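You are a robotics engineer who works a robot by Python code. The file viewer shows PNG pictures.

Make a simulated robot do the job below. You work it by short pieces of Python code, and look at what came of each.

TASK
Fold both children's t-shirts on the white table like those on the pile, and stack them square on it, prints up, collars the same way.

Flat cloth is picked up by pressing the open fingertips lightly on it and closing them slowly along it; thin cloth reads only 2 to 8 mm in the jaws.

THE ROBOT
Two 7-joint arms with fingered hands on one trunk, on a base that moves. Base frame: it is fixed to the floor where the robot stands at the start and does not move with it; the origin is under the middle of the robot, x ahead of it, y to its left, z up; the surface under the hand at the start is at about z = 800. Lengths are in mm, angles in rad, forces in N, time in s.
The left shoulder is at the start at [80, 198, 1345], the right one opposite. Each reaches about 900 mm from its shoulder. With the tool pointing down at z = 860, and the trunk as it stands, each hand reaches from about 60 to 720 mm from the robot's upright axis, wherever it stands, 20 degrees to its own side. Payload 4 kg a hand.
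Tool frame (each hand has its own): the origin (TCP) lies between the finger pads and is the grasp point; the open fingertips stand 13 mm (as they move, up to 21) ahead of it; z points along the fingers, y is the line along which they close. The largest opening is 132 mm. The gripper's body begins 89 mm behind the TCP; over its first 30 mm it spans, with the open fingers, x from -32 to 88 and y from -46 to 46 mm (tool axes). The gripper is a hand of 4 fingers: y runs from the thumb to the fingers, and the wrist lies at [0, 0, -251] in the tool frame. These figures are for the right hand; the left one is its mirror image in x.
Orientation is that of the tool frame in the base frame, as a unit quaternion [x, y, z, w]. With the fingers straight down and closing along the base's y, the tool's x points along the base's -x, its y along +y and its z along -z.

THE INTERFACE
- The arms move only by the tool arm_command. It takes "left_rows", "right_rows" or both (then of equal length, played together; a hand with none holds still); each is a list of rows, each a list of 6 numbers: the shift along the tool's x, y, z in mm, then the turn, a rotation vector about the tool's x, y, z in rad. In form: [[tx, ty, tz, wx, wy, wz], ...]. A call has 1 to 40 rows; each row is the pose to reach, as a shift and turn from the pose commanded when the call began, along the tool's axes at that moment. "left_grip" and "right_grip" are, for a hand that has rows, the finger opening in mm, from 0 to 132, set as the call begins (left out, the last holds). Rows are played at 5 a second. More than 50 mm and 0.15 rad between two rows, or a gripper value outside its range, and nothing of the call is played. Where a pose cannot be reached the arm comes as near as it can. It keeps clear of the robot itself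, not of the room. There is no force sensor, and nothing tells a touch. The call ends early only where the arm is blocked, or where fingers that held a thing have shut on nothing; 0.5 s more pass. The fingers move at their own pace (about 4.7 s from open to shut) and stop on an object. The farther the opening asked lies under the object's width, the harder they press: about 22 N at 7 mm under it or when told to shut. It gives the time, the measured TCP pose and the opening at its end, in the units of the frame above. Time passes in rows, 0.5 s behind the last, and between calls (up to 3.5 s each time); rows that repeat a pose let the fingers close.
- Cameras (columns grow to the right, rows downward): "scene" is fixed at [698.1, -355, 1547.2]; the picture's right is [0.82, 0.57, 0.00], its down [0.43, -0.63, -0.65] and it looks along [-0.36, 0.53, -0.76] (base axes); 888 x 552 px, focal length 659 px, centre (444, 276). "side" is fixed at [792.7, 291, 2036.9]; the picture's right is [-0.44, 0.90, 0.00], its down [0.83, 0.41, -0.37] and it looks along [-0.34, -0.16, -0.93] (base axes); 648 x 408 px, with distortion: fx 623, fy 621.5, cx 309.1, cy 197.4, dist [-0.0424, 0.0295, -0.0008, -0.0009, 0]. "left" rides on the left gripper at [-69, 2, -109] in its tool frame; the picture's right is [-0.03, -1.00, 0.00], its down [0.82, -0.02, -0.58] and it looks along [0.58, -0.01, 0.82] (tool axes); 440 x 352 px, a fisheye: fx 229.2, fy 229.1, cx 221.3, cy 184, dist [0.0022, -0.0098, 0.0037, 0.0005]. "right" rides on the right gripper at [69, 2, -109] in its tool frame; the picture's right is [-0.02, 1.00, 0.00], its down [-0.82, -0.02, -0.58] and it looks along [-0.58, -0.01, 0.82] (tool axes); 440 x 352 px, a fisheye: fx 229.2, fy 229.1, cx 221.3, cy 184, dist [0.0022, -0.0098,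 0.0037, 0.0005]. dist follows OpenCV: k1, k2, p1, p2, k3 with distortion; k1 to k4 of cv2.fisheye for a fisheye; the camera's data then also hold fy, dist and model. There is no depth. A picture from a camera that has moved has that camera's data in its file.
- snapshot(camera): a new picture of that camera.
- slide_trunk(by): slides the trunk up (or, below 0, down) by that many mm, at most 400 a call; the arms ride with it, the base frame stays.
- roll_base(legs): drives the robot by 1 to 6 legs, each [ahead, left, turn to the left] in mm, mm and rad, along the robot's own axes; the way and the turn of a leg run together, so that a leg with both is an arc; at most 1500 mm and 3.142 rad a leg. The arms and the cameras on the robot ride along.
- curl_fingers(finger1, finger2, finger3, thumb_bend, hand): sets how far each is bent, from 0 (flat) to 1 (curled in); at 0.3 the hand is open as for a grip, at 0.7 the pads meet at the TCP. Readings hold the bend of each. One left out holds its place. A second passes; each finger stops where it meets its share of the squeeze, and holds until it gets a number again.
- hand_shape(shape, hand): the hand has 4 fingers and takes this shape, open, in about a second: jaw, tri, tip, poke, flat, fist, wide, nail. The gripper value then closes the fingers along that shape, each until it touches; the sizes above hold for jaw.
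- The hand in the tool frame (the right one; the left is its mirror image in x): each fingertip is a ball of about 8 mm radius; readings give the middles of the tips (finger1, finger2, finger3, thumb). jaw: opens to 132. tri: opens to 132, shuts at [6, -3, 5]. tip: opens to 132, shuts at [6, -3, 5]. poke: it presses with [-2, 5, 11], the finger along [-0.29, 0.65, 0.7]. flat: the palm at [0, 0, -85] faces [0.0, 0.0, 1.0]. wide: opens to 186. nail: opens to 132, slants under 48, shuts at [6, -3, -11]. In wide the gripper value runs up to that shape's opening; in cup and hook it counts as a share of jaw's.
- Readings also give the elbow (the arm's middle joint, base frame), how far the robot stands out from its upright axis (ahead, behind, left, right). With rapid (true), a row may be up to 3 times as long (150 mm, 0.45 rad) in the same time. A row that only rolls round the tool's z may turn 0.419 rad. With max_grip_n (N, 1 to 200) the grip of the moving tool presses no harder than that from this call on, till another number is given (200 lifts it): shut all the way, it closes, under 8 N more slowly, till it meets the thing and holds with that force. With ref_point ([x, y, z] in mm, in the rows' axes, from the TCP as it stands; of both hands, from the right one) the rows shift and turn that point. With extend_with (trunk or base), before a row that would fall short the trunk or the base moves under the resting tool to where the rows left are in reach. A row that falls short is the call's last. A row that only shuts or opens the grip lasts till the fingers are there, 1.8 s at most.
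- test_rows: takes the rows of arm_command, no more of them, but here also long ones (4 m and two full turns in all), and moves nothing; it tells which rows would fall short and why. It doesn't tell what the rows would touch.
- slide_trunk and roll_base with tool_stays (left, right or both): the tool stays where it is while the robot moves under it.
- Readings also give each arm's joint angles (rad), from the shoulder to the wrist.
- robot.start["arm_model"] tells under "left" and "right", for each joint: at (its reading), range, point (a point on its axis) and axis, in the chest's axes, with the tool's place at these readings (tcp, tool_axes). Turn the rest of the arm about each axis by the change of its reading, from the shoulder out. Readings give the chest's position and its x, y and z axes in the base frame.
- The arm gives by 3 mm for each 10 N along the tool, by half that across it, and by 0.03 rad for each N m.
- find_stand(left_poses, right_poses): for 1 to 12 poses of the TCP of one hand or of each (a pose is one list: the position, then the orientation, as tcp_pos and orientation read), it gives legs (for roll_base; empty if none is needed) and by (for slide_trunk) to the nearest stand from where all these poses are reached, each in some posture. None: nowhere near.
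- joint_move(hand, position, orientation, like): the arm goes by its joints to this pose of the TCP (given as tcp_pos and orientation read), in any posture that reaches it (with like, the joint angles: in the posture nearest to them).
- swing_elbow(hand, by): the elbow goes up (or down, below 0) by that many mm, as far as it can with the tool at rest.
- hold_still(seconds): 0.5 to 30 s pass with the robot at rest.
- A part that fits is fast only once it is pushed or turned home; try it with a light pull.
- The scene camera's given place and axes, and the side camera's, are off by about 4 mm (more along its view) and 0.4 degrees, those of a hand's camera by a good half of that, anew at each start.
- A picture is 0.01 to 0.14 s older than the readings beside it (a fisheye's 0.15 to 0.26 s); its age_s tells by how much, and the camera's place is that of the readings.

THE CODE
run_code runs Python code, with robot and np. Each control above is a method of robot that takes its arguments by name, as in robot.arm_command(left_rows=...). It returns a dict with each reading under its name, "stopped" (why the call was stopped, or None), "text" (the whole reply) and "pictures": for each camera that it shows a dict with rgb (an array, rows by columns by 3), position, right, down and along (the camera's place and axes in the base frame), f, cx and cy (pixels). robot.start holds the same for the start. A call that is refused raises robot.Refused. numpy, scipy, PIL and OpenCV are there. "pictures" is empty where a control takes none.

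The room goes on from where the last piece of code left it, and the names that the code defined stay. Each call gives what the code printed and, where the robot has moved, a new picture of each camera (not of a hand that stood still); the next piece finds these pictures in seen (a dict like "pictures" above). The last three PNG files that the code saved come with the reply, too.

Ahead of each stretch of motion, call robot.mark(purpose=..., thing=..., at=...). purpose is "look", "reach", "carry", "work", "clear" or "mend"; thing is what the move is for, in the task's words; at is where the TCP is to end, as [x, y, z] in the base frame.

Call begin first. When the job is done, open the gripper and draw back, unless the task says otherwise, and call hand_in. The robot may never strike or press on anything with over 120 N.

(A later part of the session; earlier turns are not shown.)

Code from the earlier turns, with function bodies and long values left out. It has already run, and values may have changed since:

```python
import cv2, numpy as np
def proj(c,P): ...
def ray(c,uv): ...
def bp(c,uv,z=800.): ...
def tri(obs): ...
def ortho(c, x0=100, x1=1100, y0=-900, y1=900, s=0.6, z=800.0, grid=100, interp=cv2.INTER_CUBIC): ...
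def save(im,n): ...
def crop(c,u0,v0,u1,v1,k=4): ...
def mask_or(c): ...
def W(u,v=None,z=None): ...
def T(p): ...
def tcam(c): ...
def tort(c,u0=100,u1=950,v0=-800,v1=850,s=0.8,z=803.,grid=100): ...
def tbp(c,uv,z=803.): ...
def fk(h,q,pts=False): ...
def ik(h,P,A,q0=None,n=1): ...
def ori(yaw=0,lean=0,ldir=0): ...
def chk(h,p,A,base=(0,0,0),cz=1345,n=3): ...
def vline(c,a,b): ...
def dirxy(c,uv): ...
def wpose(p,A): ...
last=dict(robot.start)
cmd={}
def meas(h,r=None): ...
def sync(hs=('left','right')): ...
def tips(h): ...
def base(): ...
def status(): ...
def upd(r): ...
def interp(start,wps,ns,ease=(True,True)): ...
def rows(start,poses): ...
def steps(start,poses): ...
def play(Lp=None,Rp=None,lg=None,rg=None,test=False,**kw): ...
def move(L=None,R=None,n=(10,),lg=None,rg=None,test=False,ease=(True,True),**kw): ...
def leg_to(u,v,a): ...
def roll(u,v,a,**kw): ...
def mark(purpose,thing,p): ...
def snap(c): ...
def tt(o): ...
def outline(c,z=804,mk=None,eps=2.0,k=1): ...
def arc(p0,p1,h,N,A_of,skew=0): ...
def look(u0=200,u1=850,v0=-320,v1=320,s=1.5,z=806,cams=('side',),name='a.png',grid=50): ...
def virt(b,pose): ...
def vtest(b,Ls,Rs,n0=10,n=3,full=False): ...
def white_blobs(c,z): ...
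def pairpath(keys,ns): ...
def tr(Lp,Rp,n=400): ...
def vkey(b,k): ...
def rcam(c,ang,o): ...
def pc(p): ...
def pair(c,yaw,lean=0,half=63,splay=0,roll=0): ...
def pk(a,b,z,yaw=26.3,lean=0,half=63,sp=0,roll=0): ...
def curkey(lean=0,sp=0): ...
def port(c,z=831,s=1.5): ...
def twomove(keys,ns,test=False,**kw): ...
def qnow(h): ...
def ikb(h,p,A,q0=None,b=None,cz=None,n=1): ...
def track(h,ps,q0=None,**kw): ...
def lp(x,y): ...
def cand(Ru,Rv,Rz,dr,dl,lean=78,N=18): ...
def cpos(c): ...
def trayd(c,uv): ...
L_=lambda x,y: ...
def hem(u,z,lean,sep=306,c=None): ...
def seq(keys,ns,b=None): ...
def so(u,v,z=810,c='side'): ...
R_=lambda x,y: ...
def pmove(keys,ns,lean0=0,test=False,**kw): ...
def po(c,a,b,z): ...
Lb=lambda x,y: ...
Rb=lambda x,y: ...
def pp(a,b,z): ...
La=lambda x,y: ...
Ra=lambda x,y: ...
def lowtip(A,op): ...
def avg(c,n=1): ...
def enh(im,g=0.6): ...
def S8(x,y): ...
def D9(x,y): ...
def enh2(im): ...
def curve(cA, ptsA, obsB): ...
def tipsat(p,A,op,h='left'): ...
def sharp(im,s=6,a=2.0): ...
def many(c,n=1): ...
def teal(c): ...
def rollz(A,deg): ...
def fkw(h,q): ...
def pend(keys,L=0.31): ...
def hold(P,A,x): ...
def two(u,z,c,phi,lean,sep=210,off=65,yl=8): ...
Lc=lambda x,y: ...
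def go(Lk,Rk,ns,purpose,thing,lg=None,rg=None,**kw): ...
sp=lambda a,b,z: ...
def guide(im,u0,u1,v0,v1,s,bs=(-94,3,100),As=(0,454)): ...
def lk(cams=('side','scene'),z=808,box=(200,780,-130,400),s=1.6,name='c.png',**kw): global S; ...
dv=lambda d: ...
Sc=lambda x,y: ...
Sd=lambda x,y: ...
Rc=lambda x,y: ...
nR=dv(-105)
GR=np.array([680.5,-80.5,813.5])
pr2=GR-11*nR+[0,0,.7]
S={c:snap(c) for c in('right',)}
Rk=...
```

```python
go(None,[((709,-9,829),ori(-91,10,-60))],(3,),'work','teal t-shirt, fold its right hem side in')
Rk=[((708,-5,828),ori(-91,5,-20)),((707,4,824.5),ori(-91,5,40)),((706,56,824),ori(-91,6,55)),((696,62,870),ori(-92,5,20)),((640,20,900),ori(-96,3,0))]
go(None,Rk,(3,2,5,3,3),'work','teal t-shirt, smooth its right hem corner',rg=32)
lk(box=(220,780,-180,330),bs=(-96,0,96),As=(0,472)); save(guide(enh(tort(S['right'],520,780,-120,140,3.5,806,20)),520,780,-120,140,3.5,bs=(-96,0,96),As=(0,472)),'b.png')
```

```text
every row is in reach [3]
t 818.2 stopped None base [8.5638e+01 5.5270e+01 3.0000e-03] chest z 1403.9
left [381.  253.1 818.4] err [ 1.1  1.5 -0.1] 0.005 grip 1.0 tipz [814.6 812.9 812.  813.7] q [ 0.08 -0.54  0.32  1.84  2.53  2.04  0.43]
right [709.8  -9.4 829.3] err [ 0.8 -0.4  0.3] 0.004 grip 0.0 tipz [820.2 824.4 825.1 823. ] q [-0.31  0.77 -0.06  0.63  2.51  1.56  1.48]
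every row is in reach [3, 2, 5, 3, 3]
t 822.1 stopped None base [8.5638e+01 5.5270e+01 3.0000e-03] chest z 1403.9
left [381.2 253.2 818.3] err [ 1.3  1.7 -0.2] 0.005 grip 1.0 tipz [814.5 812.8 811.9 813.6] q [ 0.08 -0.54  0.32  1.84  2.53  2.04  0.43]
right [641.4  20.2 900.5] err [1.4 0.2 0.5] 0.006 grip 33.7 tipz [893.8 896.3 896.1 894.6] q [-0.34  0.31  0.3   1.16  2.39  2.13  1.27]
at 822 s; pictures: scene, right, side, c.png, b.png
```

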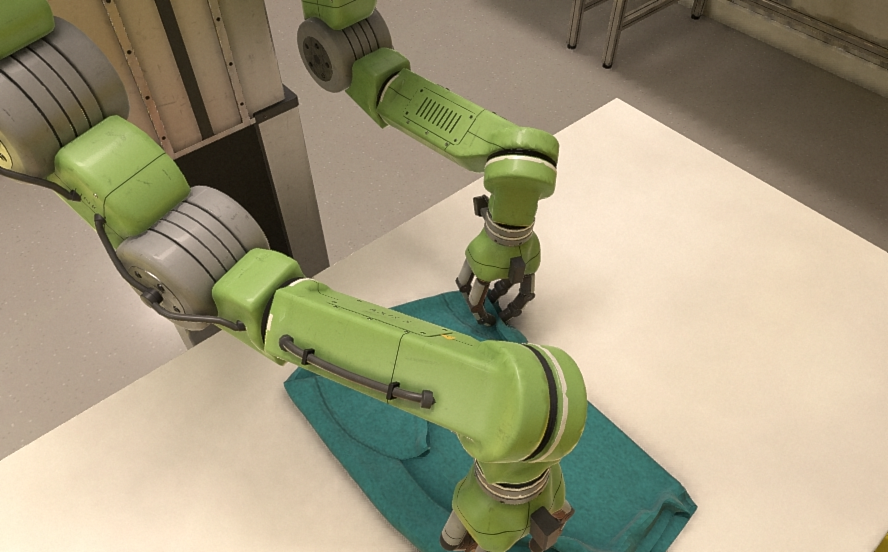

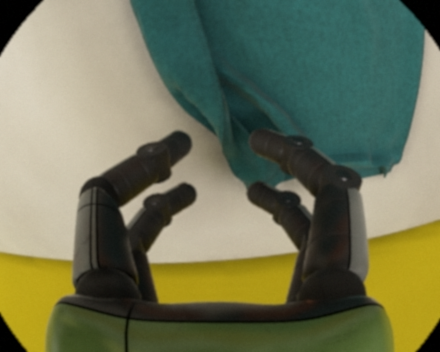

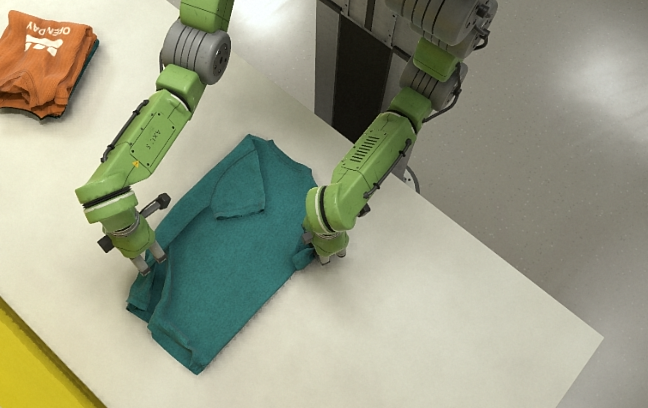

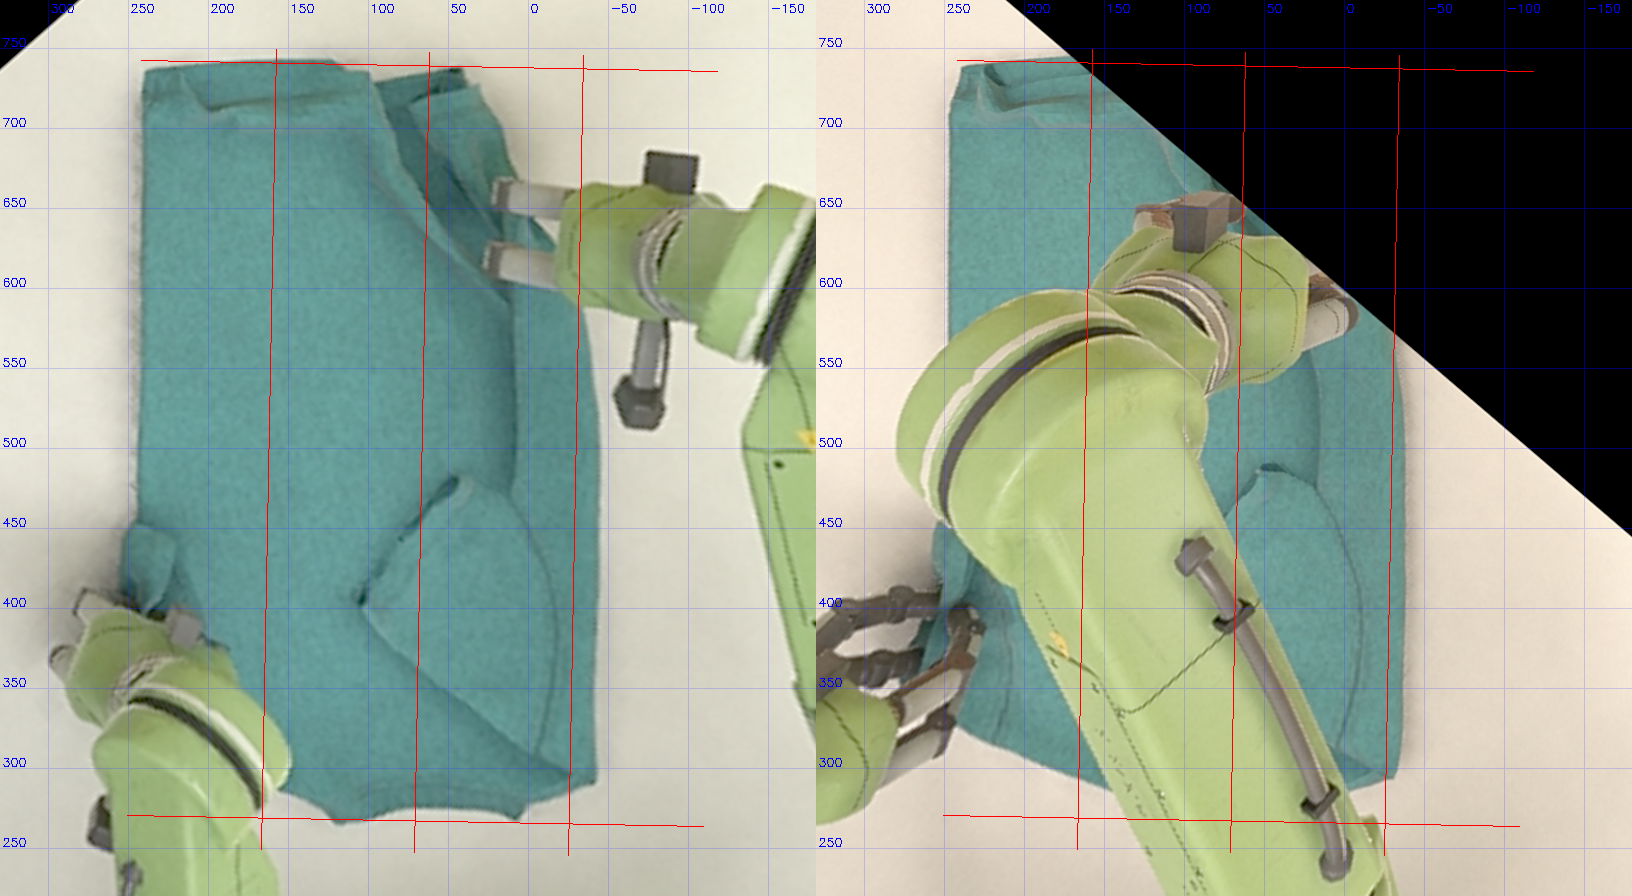

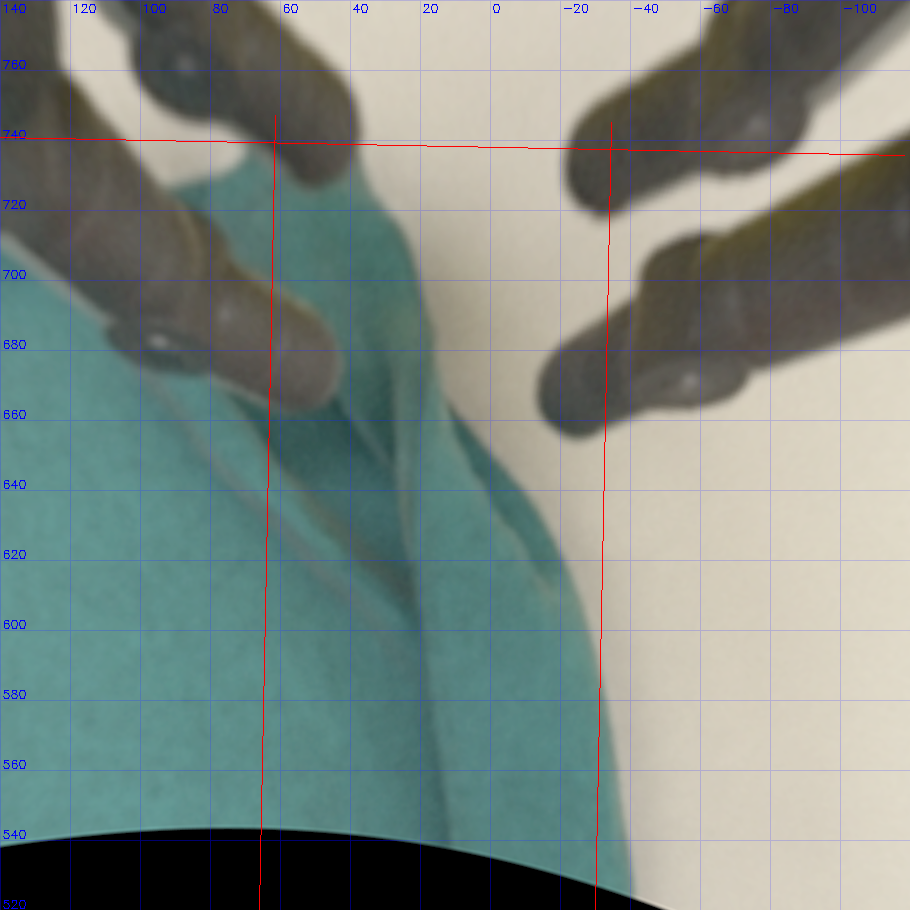

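```python
save(sharp(enh(tort(S['side'],540,780,-70,170,4,810,20)),4,.6),'a.png')
save(sharp(enh(crop(S['right'],170,40,350,220,5.5)),5,.6)[::-1,::-1],'b.png')
```

```text
at 822 s; pictures: a.png, b.png
```

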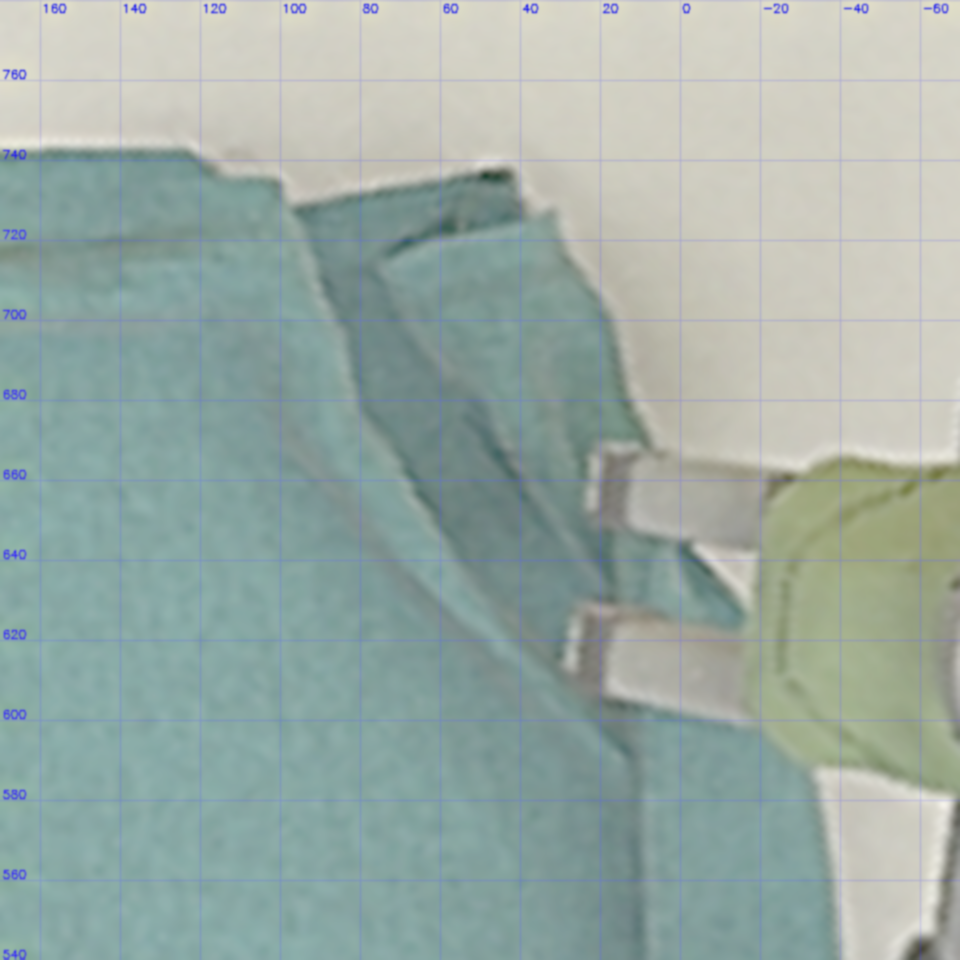

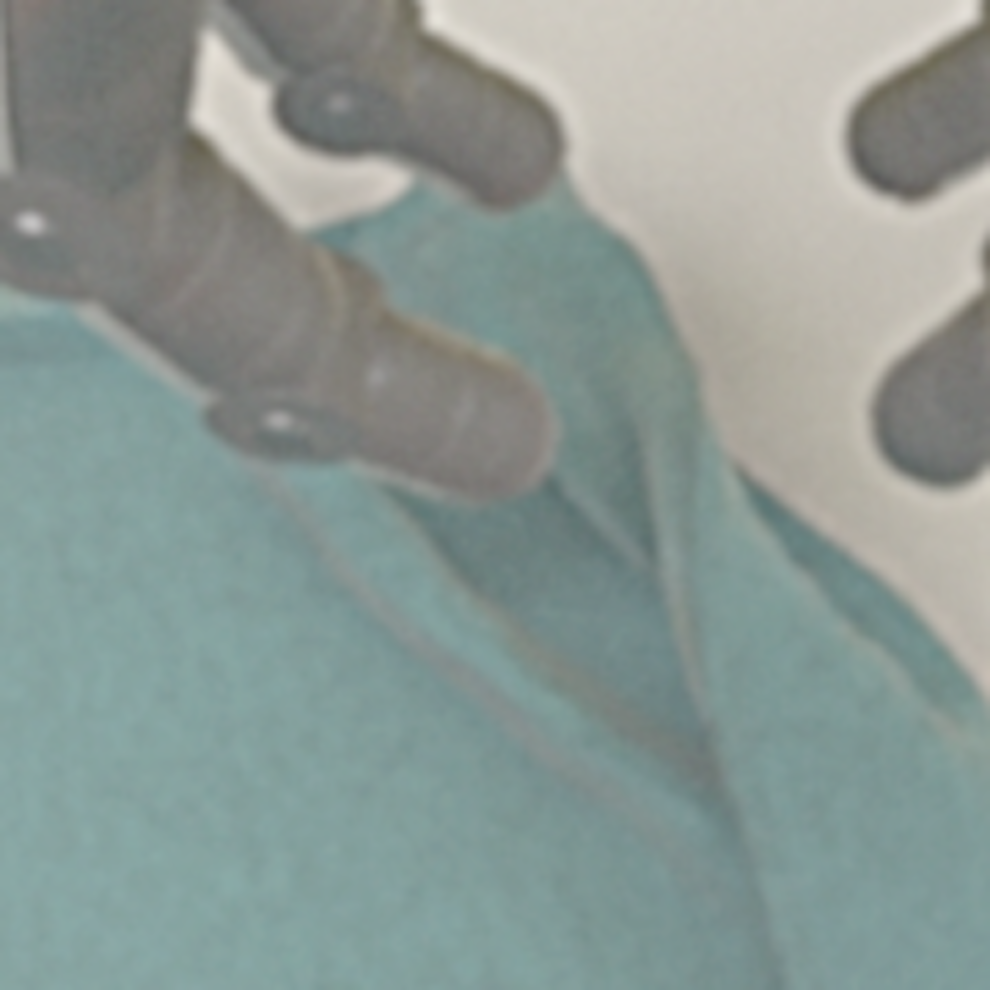

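```python
def inner(P,A,op,h='right',zt=5.):
    # pose that puts the midpoint of the +y tips at P
    return (np.array(P,float)-A@np.array([0,op/2+8,zt]),A)
A1=ori(-63,8,-63)
print(tipsat(*inner((697,83,809),A1,60),60).round(1))
A2=ori(-78,8,-78)
print(tr(None,[inner((697,83,809),A1,60),inner((707,4,809),A2,60)]) if 0 else '')
go(None,[inner((690,78,860),A1,60),inner((697,83,838),A1,60)],(4,2),'mend','teal t-shirt, its right hem corner',rg=60)
print(last['right_fingertips']); print(tips('right').round(1))
S={c:snap(c) for c in('right','side')}
im=enh(tort(S['right'],620,780,-40,160,5,806,20))
save(im,'b.png'); save(sharp(enh(crop(S['right'],140,60,340,240,5)),5,.6)[::-1,::-1],'a.png')
```

```text
[[681.   74.8 809. ]
 [713.   91.2 809. ]
 [747.2  24.1 819.6]
 [715.1   7.8 819.6]]

every row is in reach [6, 2]
t 825.4 stopped None base [8.5638e+01 5.5270e+01 3.0000e-03] chest z 1402.6
left [381.  253.4 818.4] err [ 1.1  1.9 -0.1] 0.006 grip 1.0 tipz [814.6 812.9 812.  813.7] q [ 0.08 -0.55  0.33  1.85  2.53  2.05  0.43]
right [713.7  50.1 849. ] err [-0.1 -0.   0.8] 0.003 grip 59.7 tipz [839.1 838.9 849.1 849.2] q [-0.39  1.08 -0.2   0.32  2.59  1.4   1.15]
[[17.7, 37.8, 4.7], [-18.0, 37.1, 5.0], [-17.7, -37.6, 5.1], [18.3, -38.4, 5.2]]
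[[681.3  74.9 839.1]
 [713.5  90.3 838.9]
 [746.6  24.2 849.1]
 [714.8   7.2 849.2]]
at 825 s; pictures: scene, right, side, b.png, a.png
```

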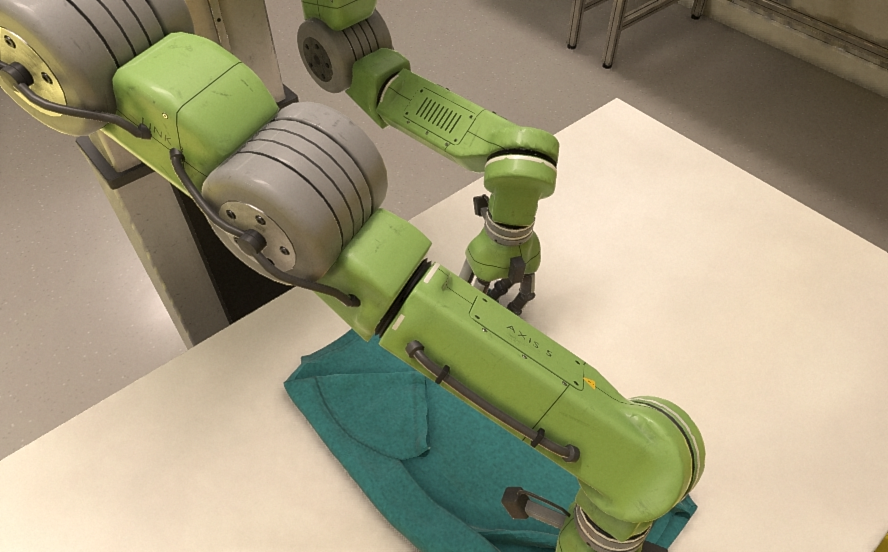

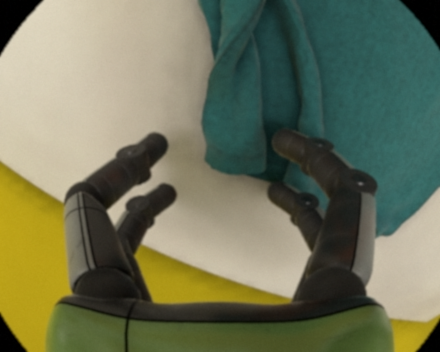

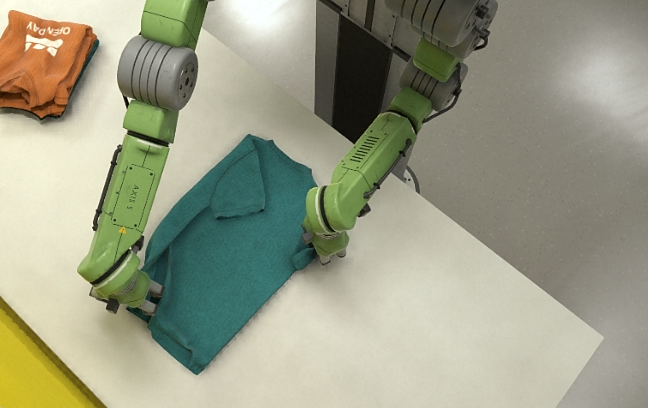

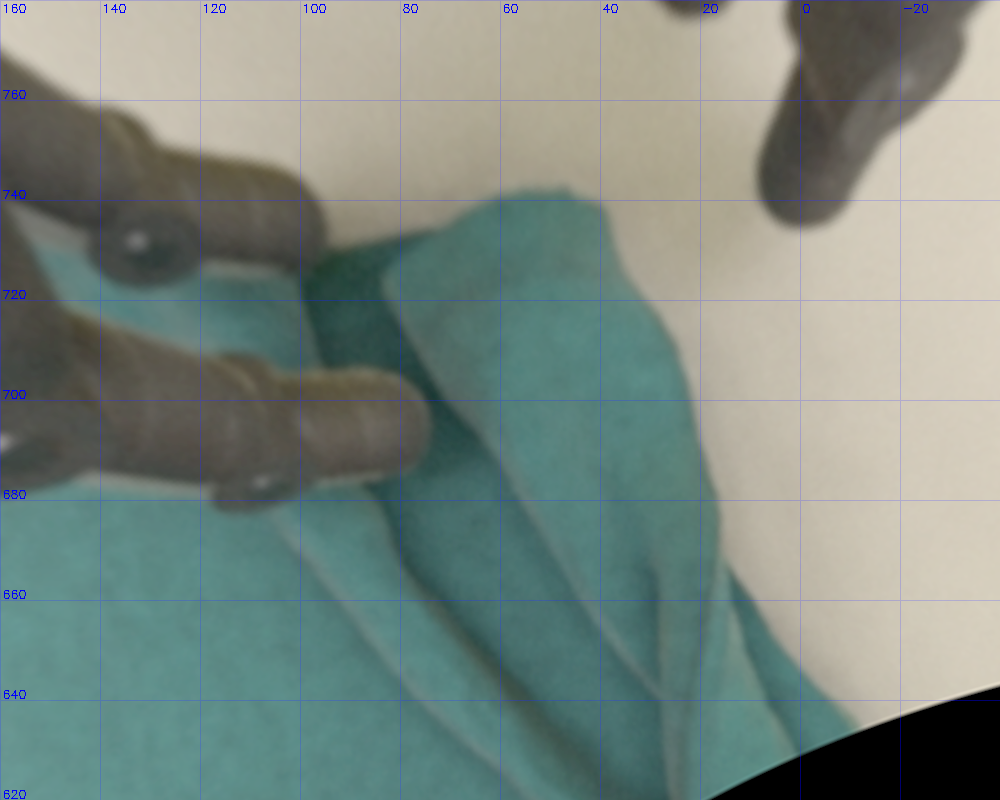

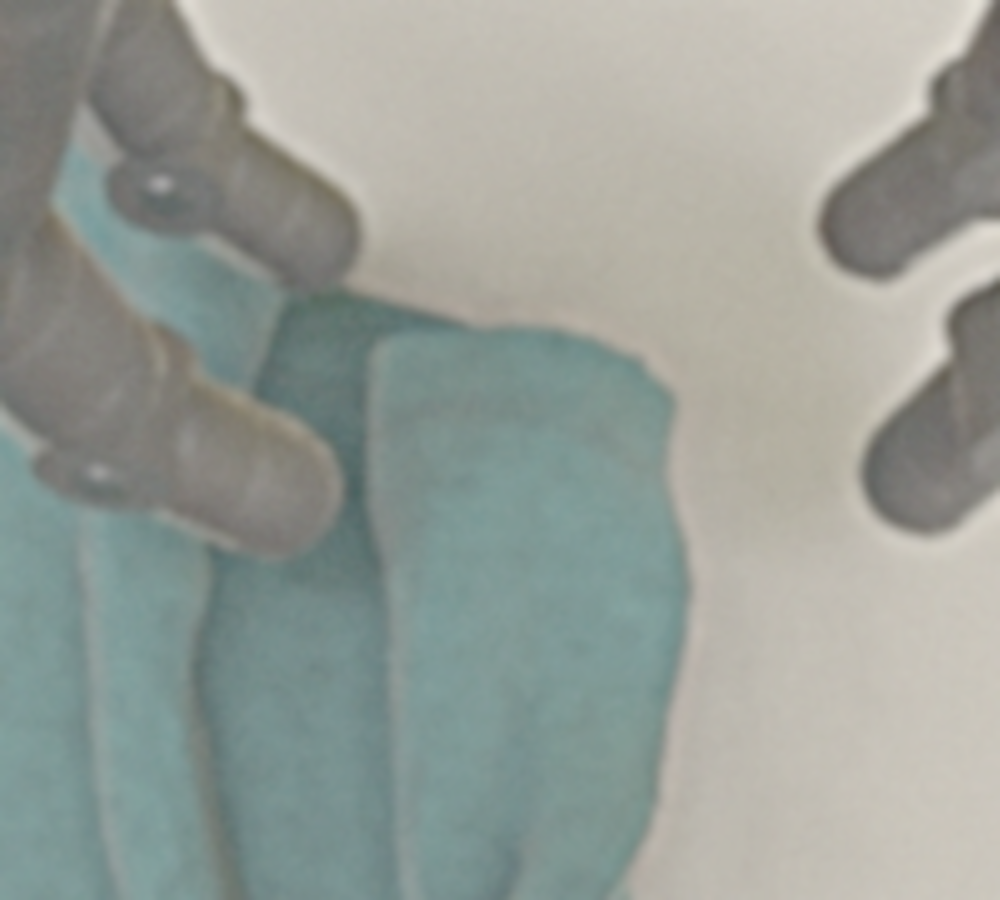

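```python
A2=ori(-78,8,-70)
go(None,[inner((697,83,808.7),A1,60),inner((697,82,808.7),A1,60),inner((704,3,808.7),A2,60)],(4,1,9),'mend','teal t-shirt, draw its right hem corner back out')
print(tips('right').round(1))
lk(box=(220,780,-180,330),bs=(-96,0,96),As=(0,472))
save(guide(enh(tort(S['right'],580,780,-100,140,4,806,20)),580,780,-100,140,4,bs=(-96,0,96),As=(0,472)),'b.png')
```

```text
right hand would fall short: row 1, 2, 3, 4, 5, 6, 7, 8, 9, 10 (row 1: the arm is stretched; short by 7.0 mm and 0.0 rad [4, 1, 9]
[[681.3  74.9 839.1]
 [713.5  90.3 838.9]
 [746.6  24.2 849.1]
 [714.8   7.2 849.2]]
at 825 s; pictures: scene, side, c.png, b.png
```

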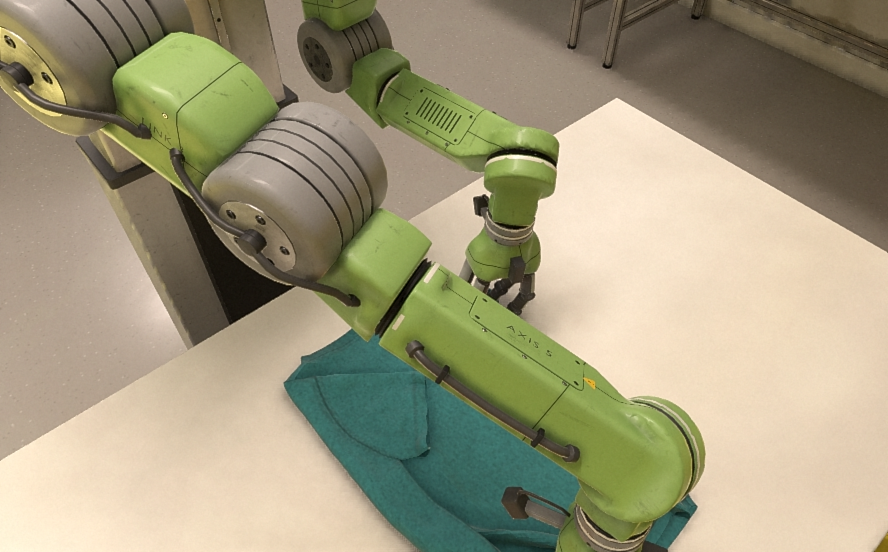

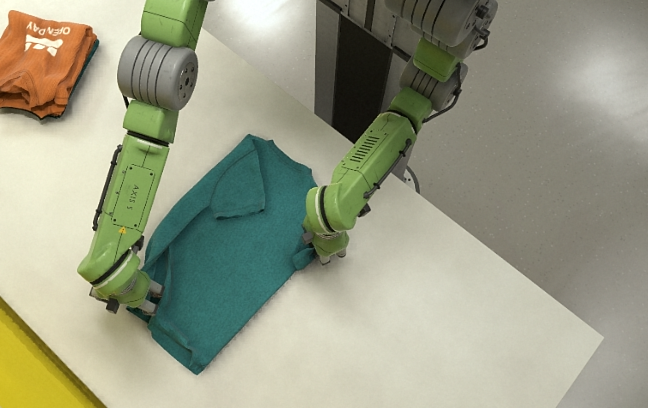

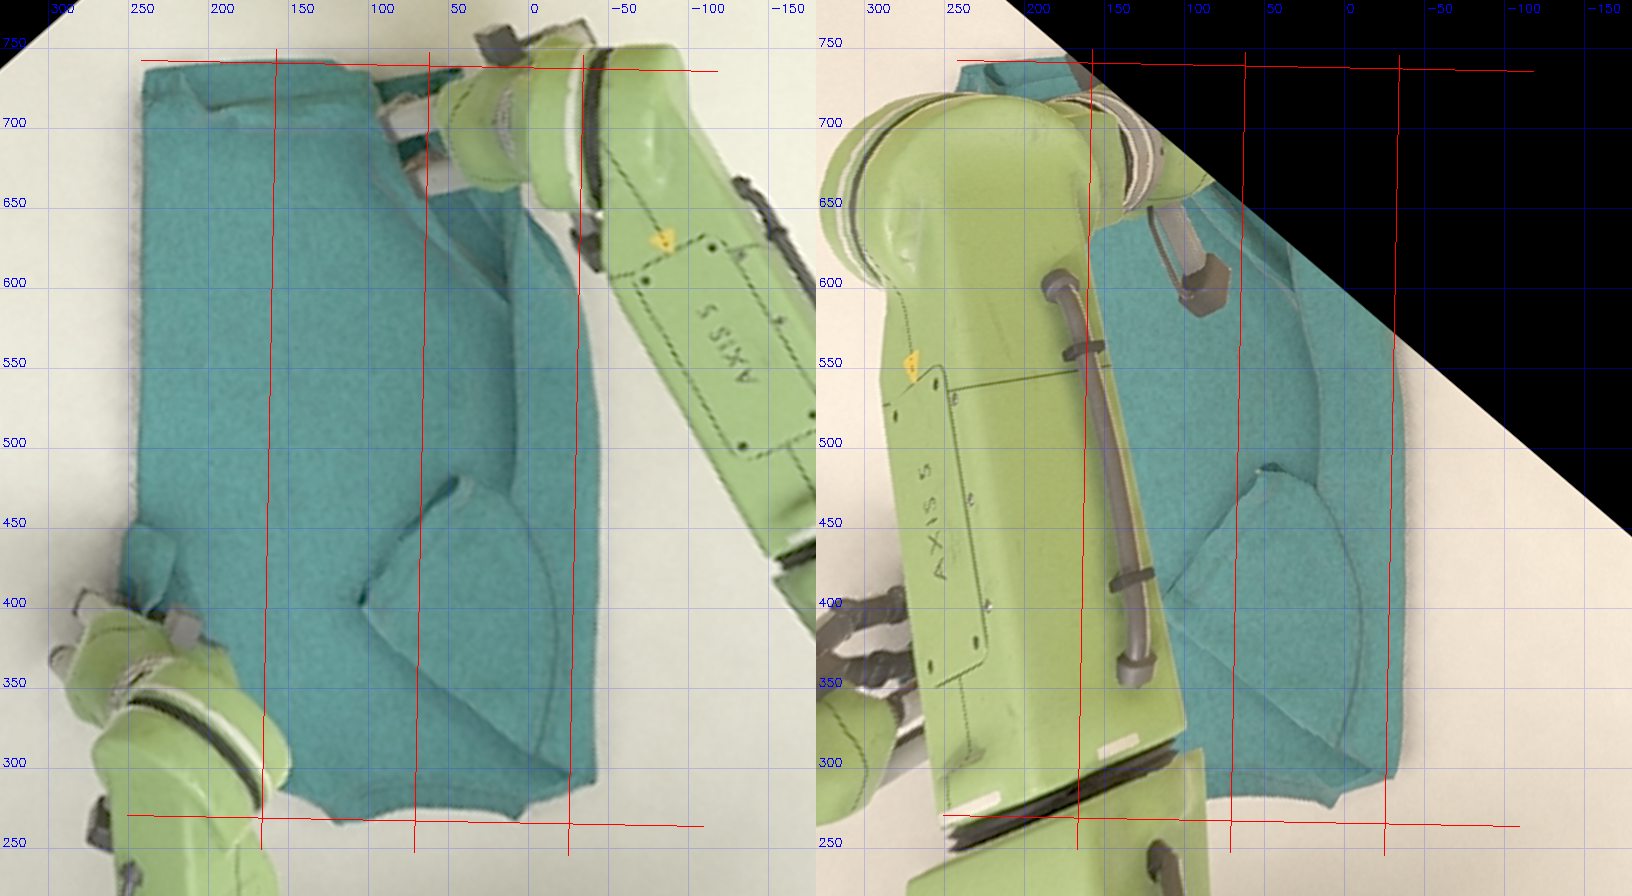

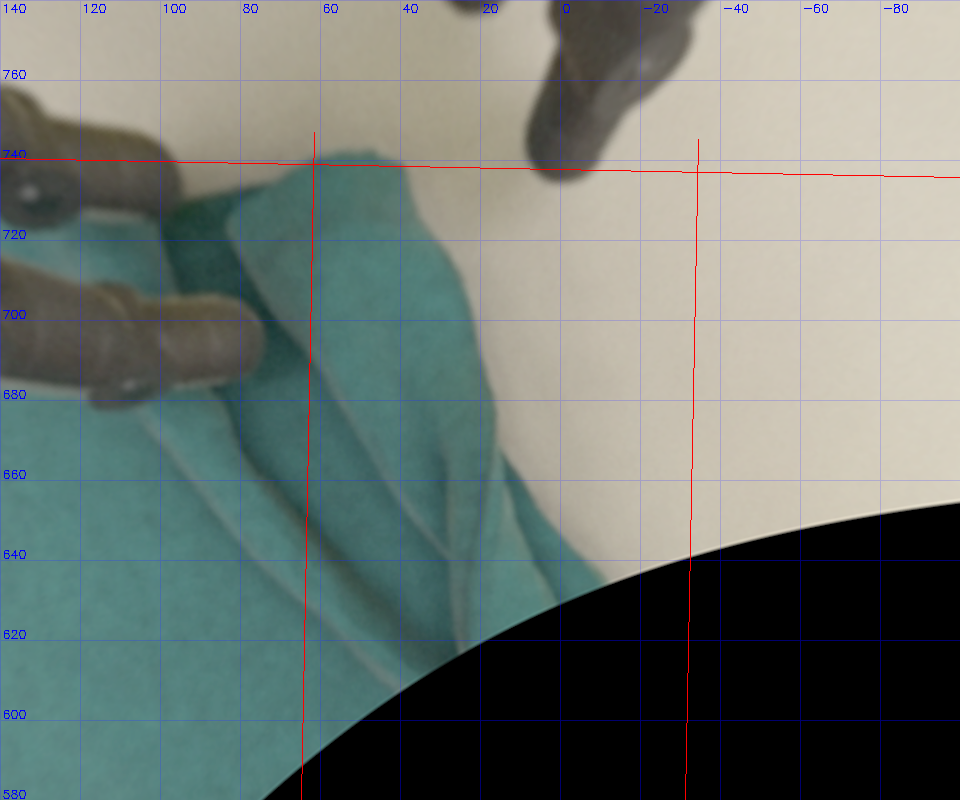

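```python
mark('mend','teal t-shirt, draw its right hem corner back out',cmd['right'][0])
upd(robot.slide_trunk(by=-65,tool_stays='both')); status()
ok=go(None,[inner((697,83,808.7),A1,60),inner((697,82,808.7),A1,60),inner((704,3,808.7),A2,60)],(4,1,9),'mend','teal t-shirt, draw its right hem corner back out')
print(tips('right').round(1))
lk(box=(220,780,-180,330),bs=(-96,0,96),As=(0,472))
save(guide(enh(tort(S['right'],580,780,-100,140,4,806,20)),580,780,-100,140,4,bs=(-96,0,96),As=(0,472)),'b.png')
```

```text
t 825.8 stopped None base [8.5638e+01 5.5270e+01 3.0000e-03] chest z 1402.7
left [381.1 253.4 818.3] err [ 1.2  1.9 -0.2] 0.005 grip 1.0 tipz [814.5 812.8 811.9 813.6] q [ 0.08 -0.55  0.33  1.85  2.53  2.05  0.43]
right [714.1  49.9 848.5] err [ 0.4 -0.2  0.3] 0.004 grip 59.7 tipz [838.5 838.4 848.8 848.7] q [-0.4   1.08 -0.2   0.32  2.59  1.4   1.16]
right hand would fall short: row 1, 2, 3, 4, 5, 6, 7, 8, 9 (row 1: the arm is stretched; short by 4.0 mm and 0.0 rad [4, 1, 9]
[[681.7  74.7 838.5]
 [713.9  90.1 838.4]
 [747.   24.  848.8]
 [715.3   7.  848.7]]
at 826 s; pictures: scene, side, c.png, b.png
```

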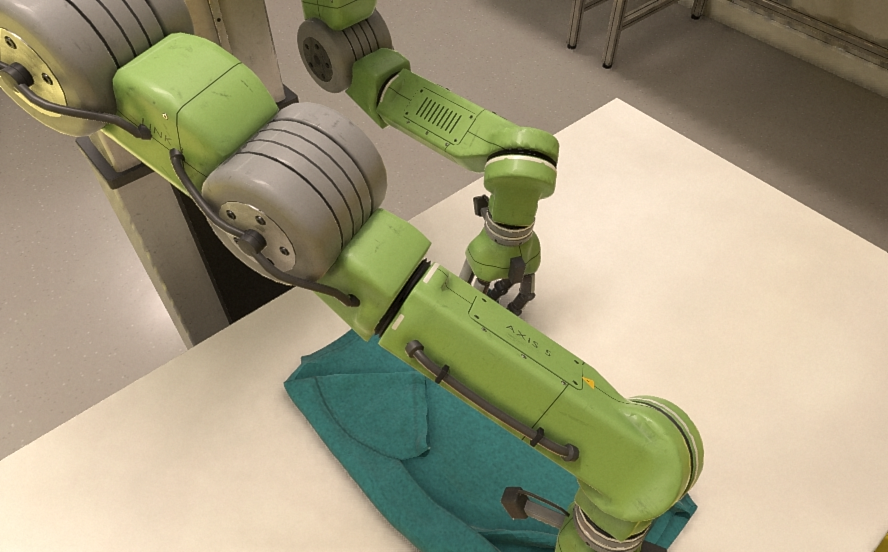

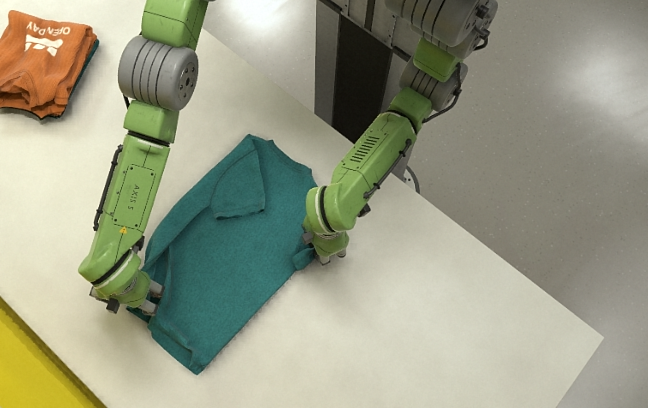

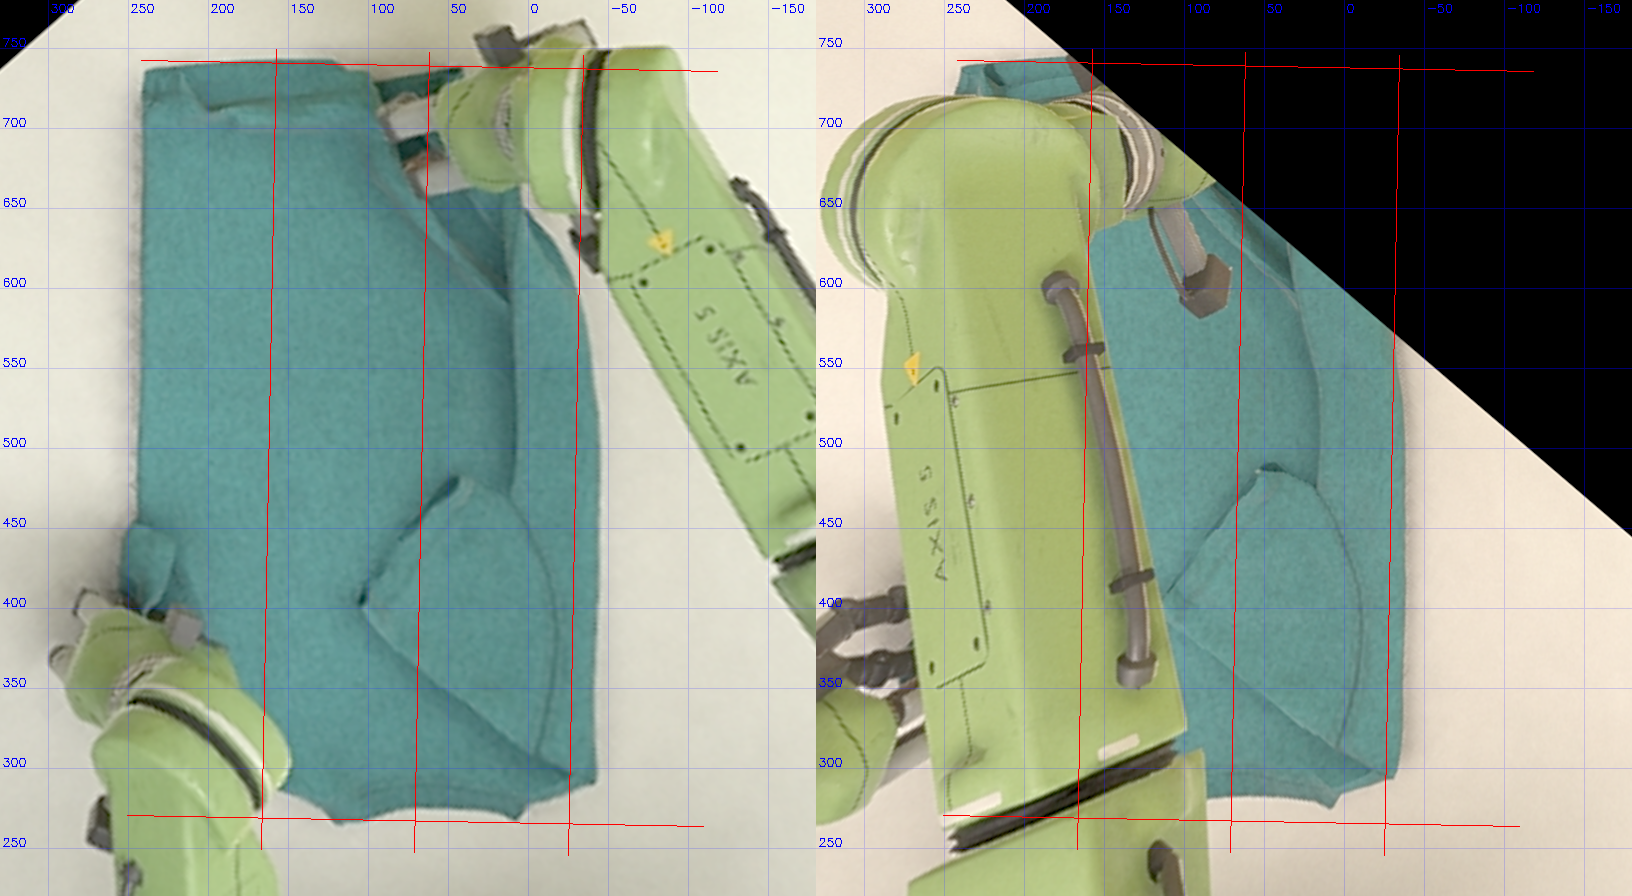

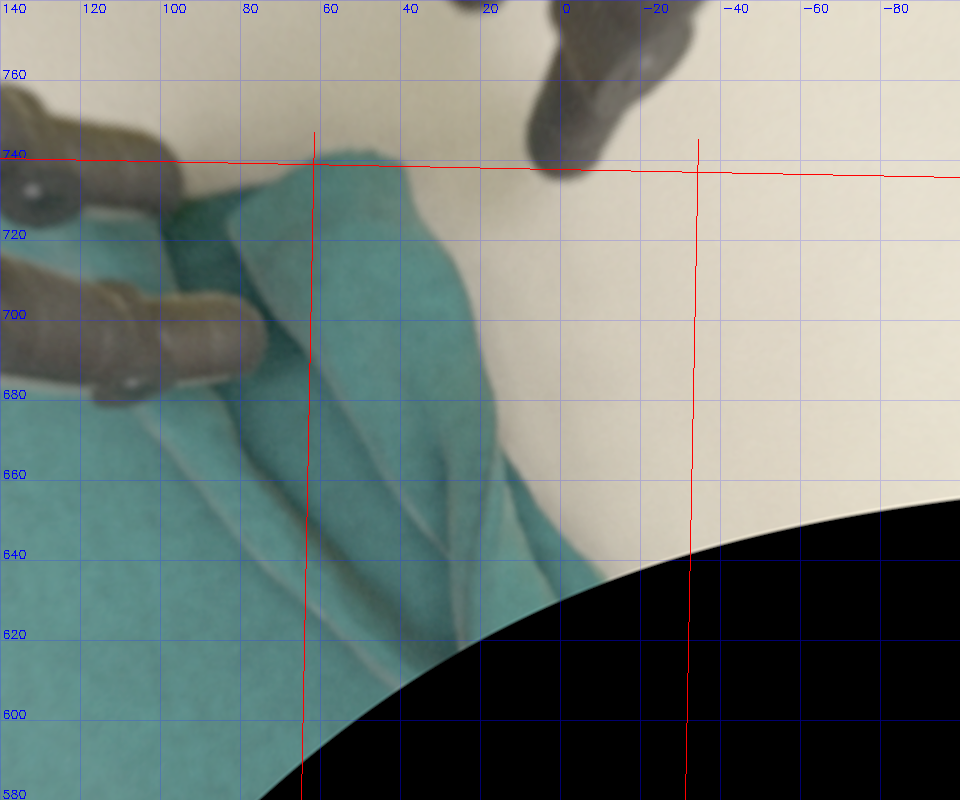

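```python
print(last['text'][:700])
```

```text
time_s: 825.8
left_tcp_pos: [433.6, 146.5, 818.3]
left_orientation: [0.948, -0.317, -0.013, 0.039]
left_gripper_width: 1.0
left_shape: jaw
left_bend: [0.69, 0.7, 0.7, 0.7]
left_fingertips: [[-18.5, 10.5, 4.7], [17.5, 8.1, 6.2], [18.2, -8.6, 5.7], [-18.1, -7.3, 4.1]]
left_joint angles: [0.075, -0.545, 0.328, 1.847, 2.527, 2.047, 0.428]
left_elbow: [142.0, 219.0, 1087.0]
right_tcp_pos: [702.8, -136.1, 848.5]
right_orientation: [-0.103, 0.992, -0.07, 0.008]
right_gripper_width: 59.7
right_shape: jaw
right_bend: [0.52, 0.52, 0.52, 0.51]
right_fingertips: [[17.7, 37.8, 4.7], [-18.0, 37.1, 5.0], [-17.7, -37.6, 5.1], [18.3, -38.4, 5.2]]
right_joint angles: [-0.396, 1.079, -0.201, 0.318, 2.59, 1.401
at 826 s; pictures: none, as the robot has not moved
```

```python
print(last['text'][700:])
```

```text
, 1.155]
right_elbow: [424.0, -138.0, 1244.0]
right hand out of reach, approached as far as the arm can: row 1
trunk travel left (down, up): [-813.0, 27.0]
robot x, y, heading: [97.0, 31.3, -0.258]
stands out: [680.0, 280.0, 280.0, 280.0]
chest position: [103.4, 33.0, 1402.7]
chest axes: [[0.9663, -0.2574, -0.0021], [0.2574, 0.9663, -0.0007], [0.0022, 0.0002, 1.0]]
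at 826 s; pictures: none, as the robot has not moved
```

```python
mark('mend','teal t-shirt, draw its right hem corner back out',cmd['right'][0]-[0,0,27])
upd(robot.slide_trunk(by=-27,tool_stays='left')); sync(['right']); status(); print(tips('right').round(1))
if tips('right')[0,2]<815:
    A1b=ori(-63,8,-55)
    ok=go(None,[inner((696,81,808.7),A1b,60),inner((704,3,808.7),A2,60)],(2,9),'mend','teal t-shirt, draw its right hem corner back out')
print(tips('right').round(1))
lk(box=(220,780,-180,330),bs=(-96,0,96),As=(0,472))
save(guide(enh(tort(S['right'],580,780,-100,140,4,806,20)),580,780,-100,140,4,bs=(-96,0,96),As=(0,472)),'b.png')
```

```text
t 826.9 stopped None base [8.5638e+01 5.5270e+01 3.0000e-03] chest z 1377.5
left [381.5 253.3 818.5] err [1.6 1.8 0. ] 0.005 grip 1.0 tipz [814.7 813.  812.1 813.8] q [ 0.08 -0.56  0.36  1.91  2.46  2.17  0.36]
right [713.8  50.3 822. ] err [0. 0. 0.] 0.0 grip 59.7 tipz [811.9 811.9 822.3 822.2] q [-0.4   1.07 -0.2   0.32  2.59  1.4   1.16]
[[681.5  75.1 811.9]
 [713.6  90.6 811.9]
 [746.7  24.4 822.3]
 [715.    7.5 822.2]]
every row is in reach [2, 9]
t 829.7 stopped None base [8.5638e+01 5.5270e+01 3.0000e-03] chest z 1378.7
left [381.3 253.2 818.5] err [1.4 1.6 0. ] 0.005 grip 1.0 tipz [814.7 813.  812.1 813.8] q [ 0.07 -0.56  0.36  1.91  2.46  2.16  0.37]
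right [710.9 -33.2 820.3] err [-0.6  0.   1.4] 0.008 grip 60.1 tipz [810.4 811.  820.5 819.9] q [-0.25  0.77 -0.08  0.73  2.5   1.69  1.12]
[[ 6.860e+02 -8.000e-01  8.104e+02]
 [ 7.200e+02  6.000e+00  8.110e+02]
 [ 7.362e+02 -6.650e+01  8.205e+02]
 [ 7.012e+02 -7.490e+01  8.199e+02]]
at 830 s; pictures: scene, right, side, c.png, b.png
```

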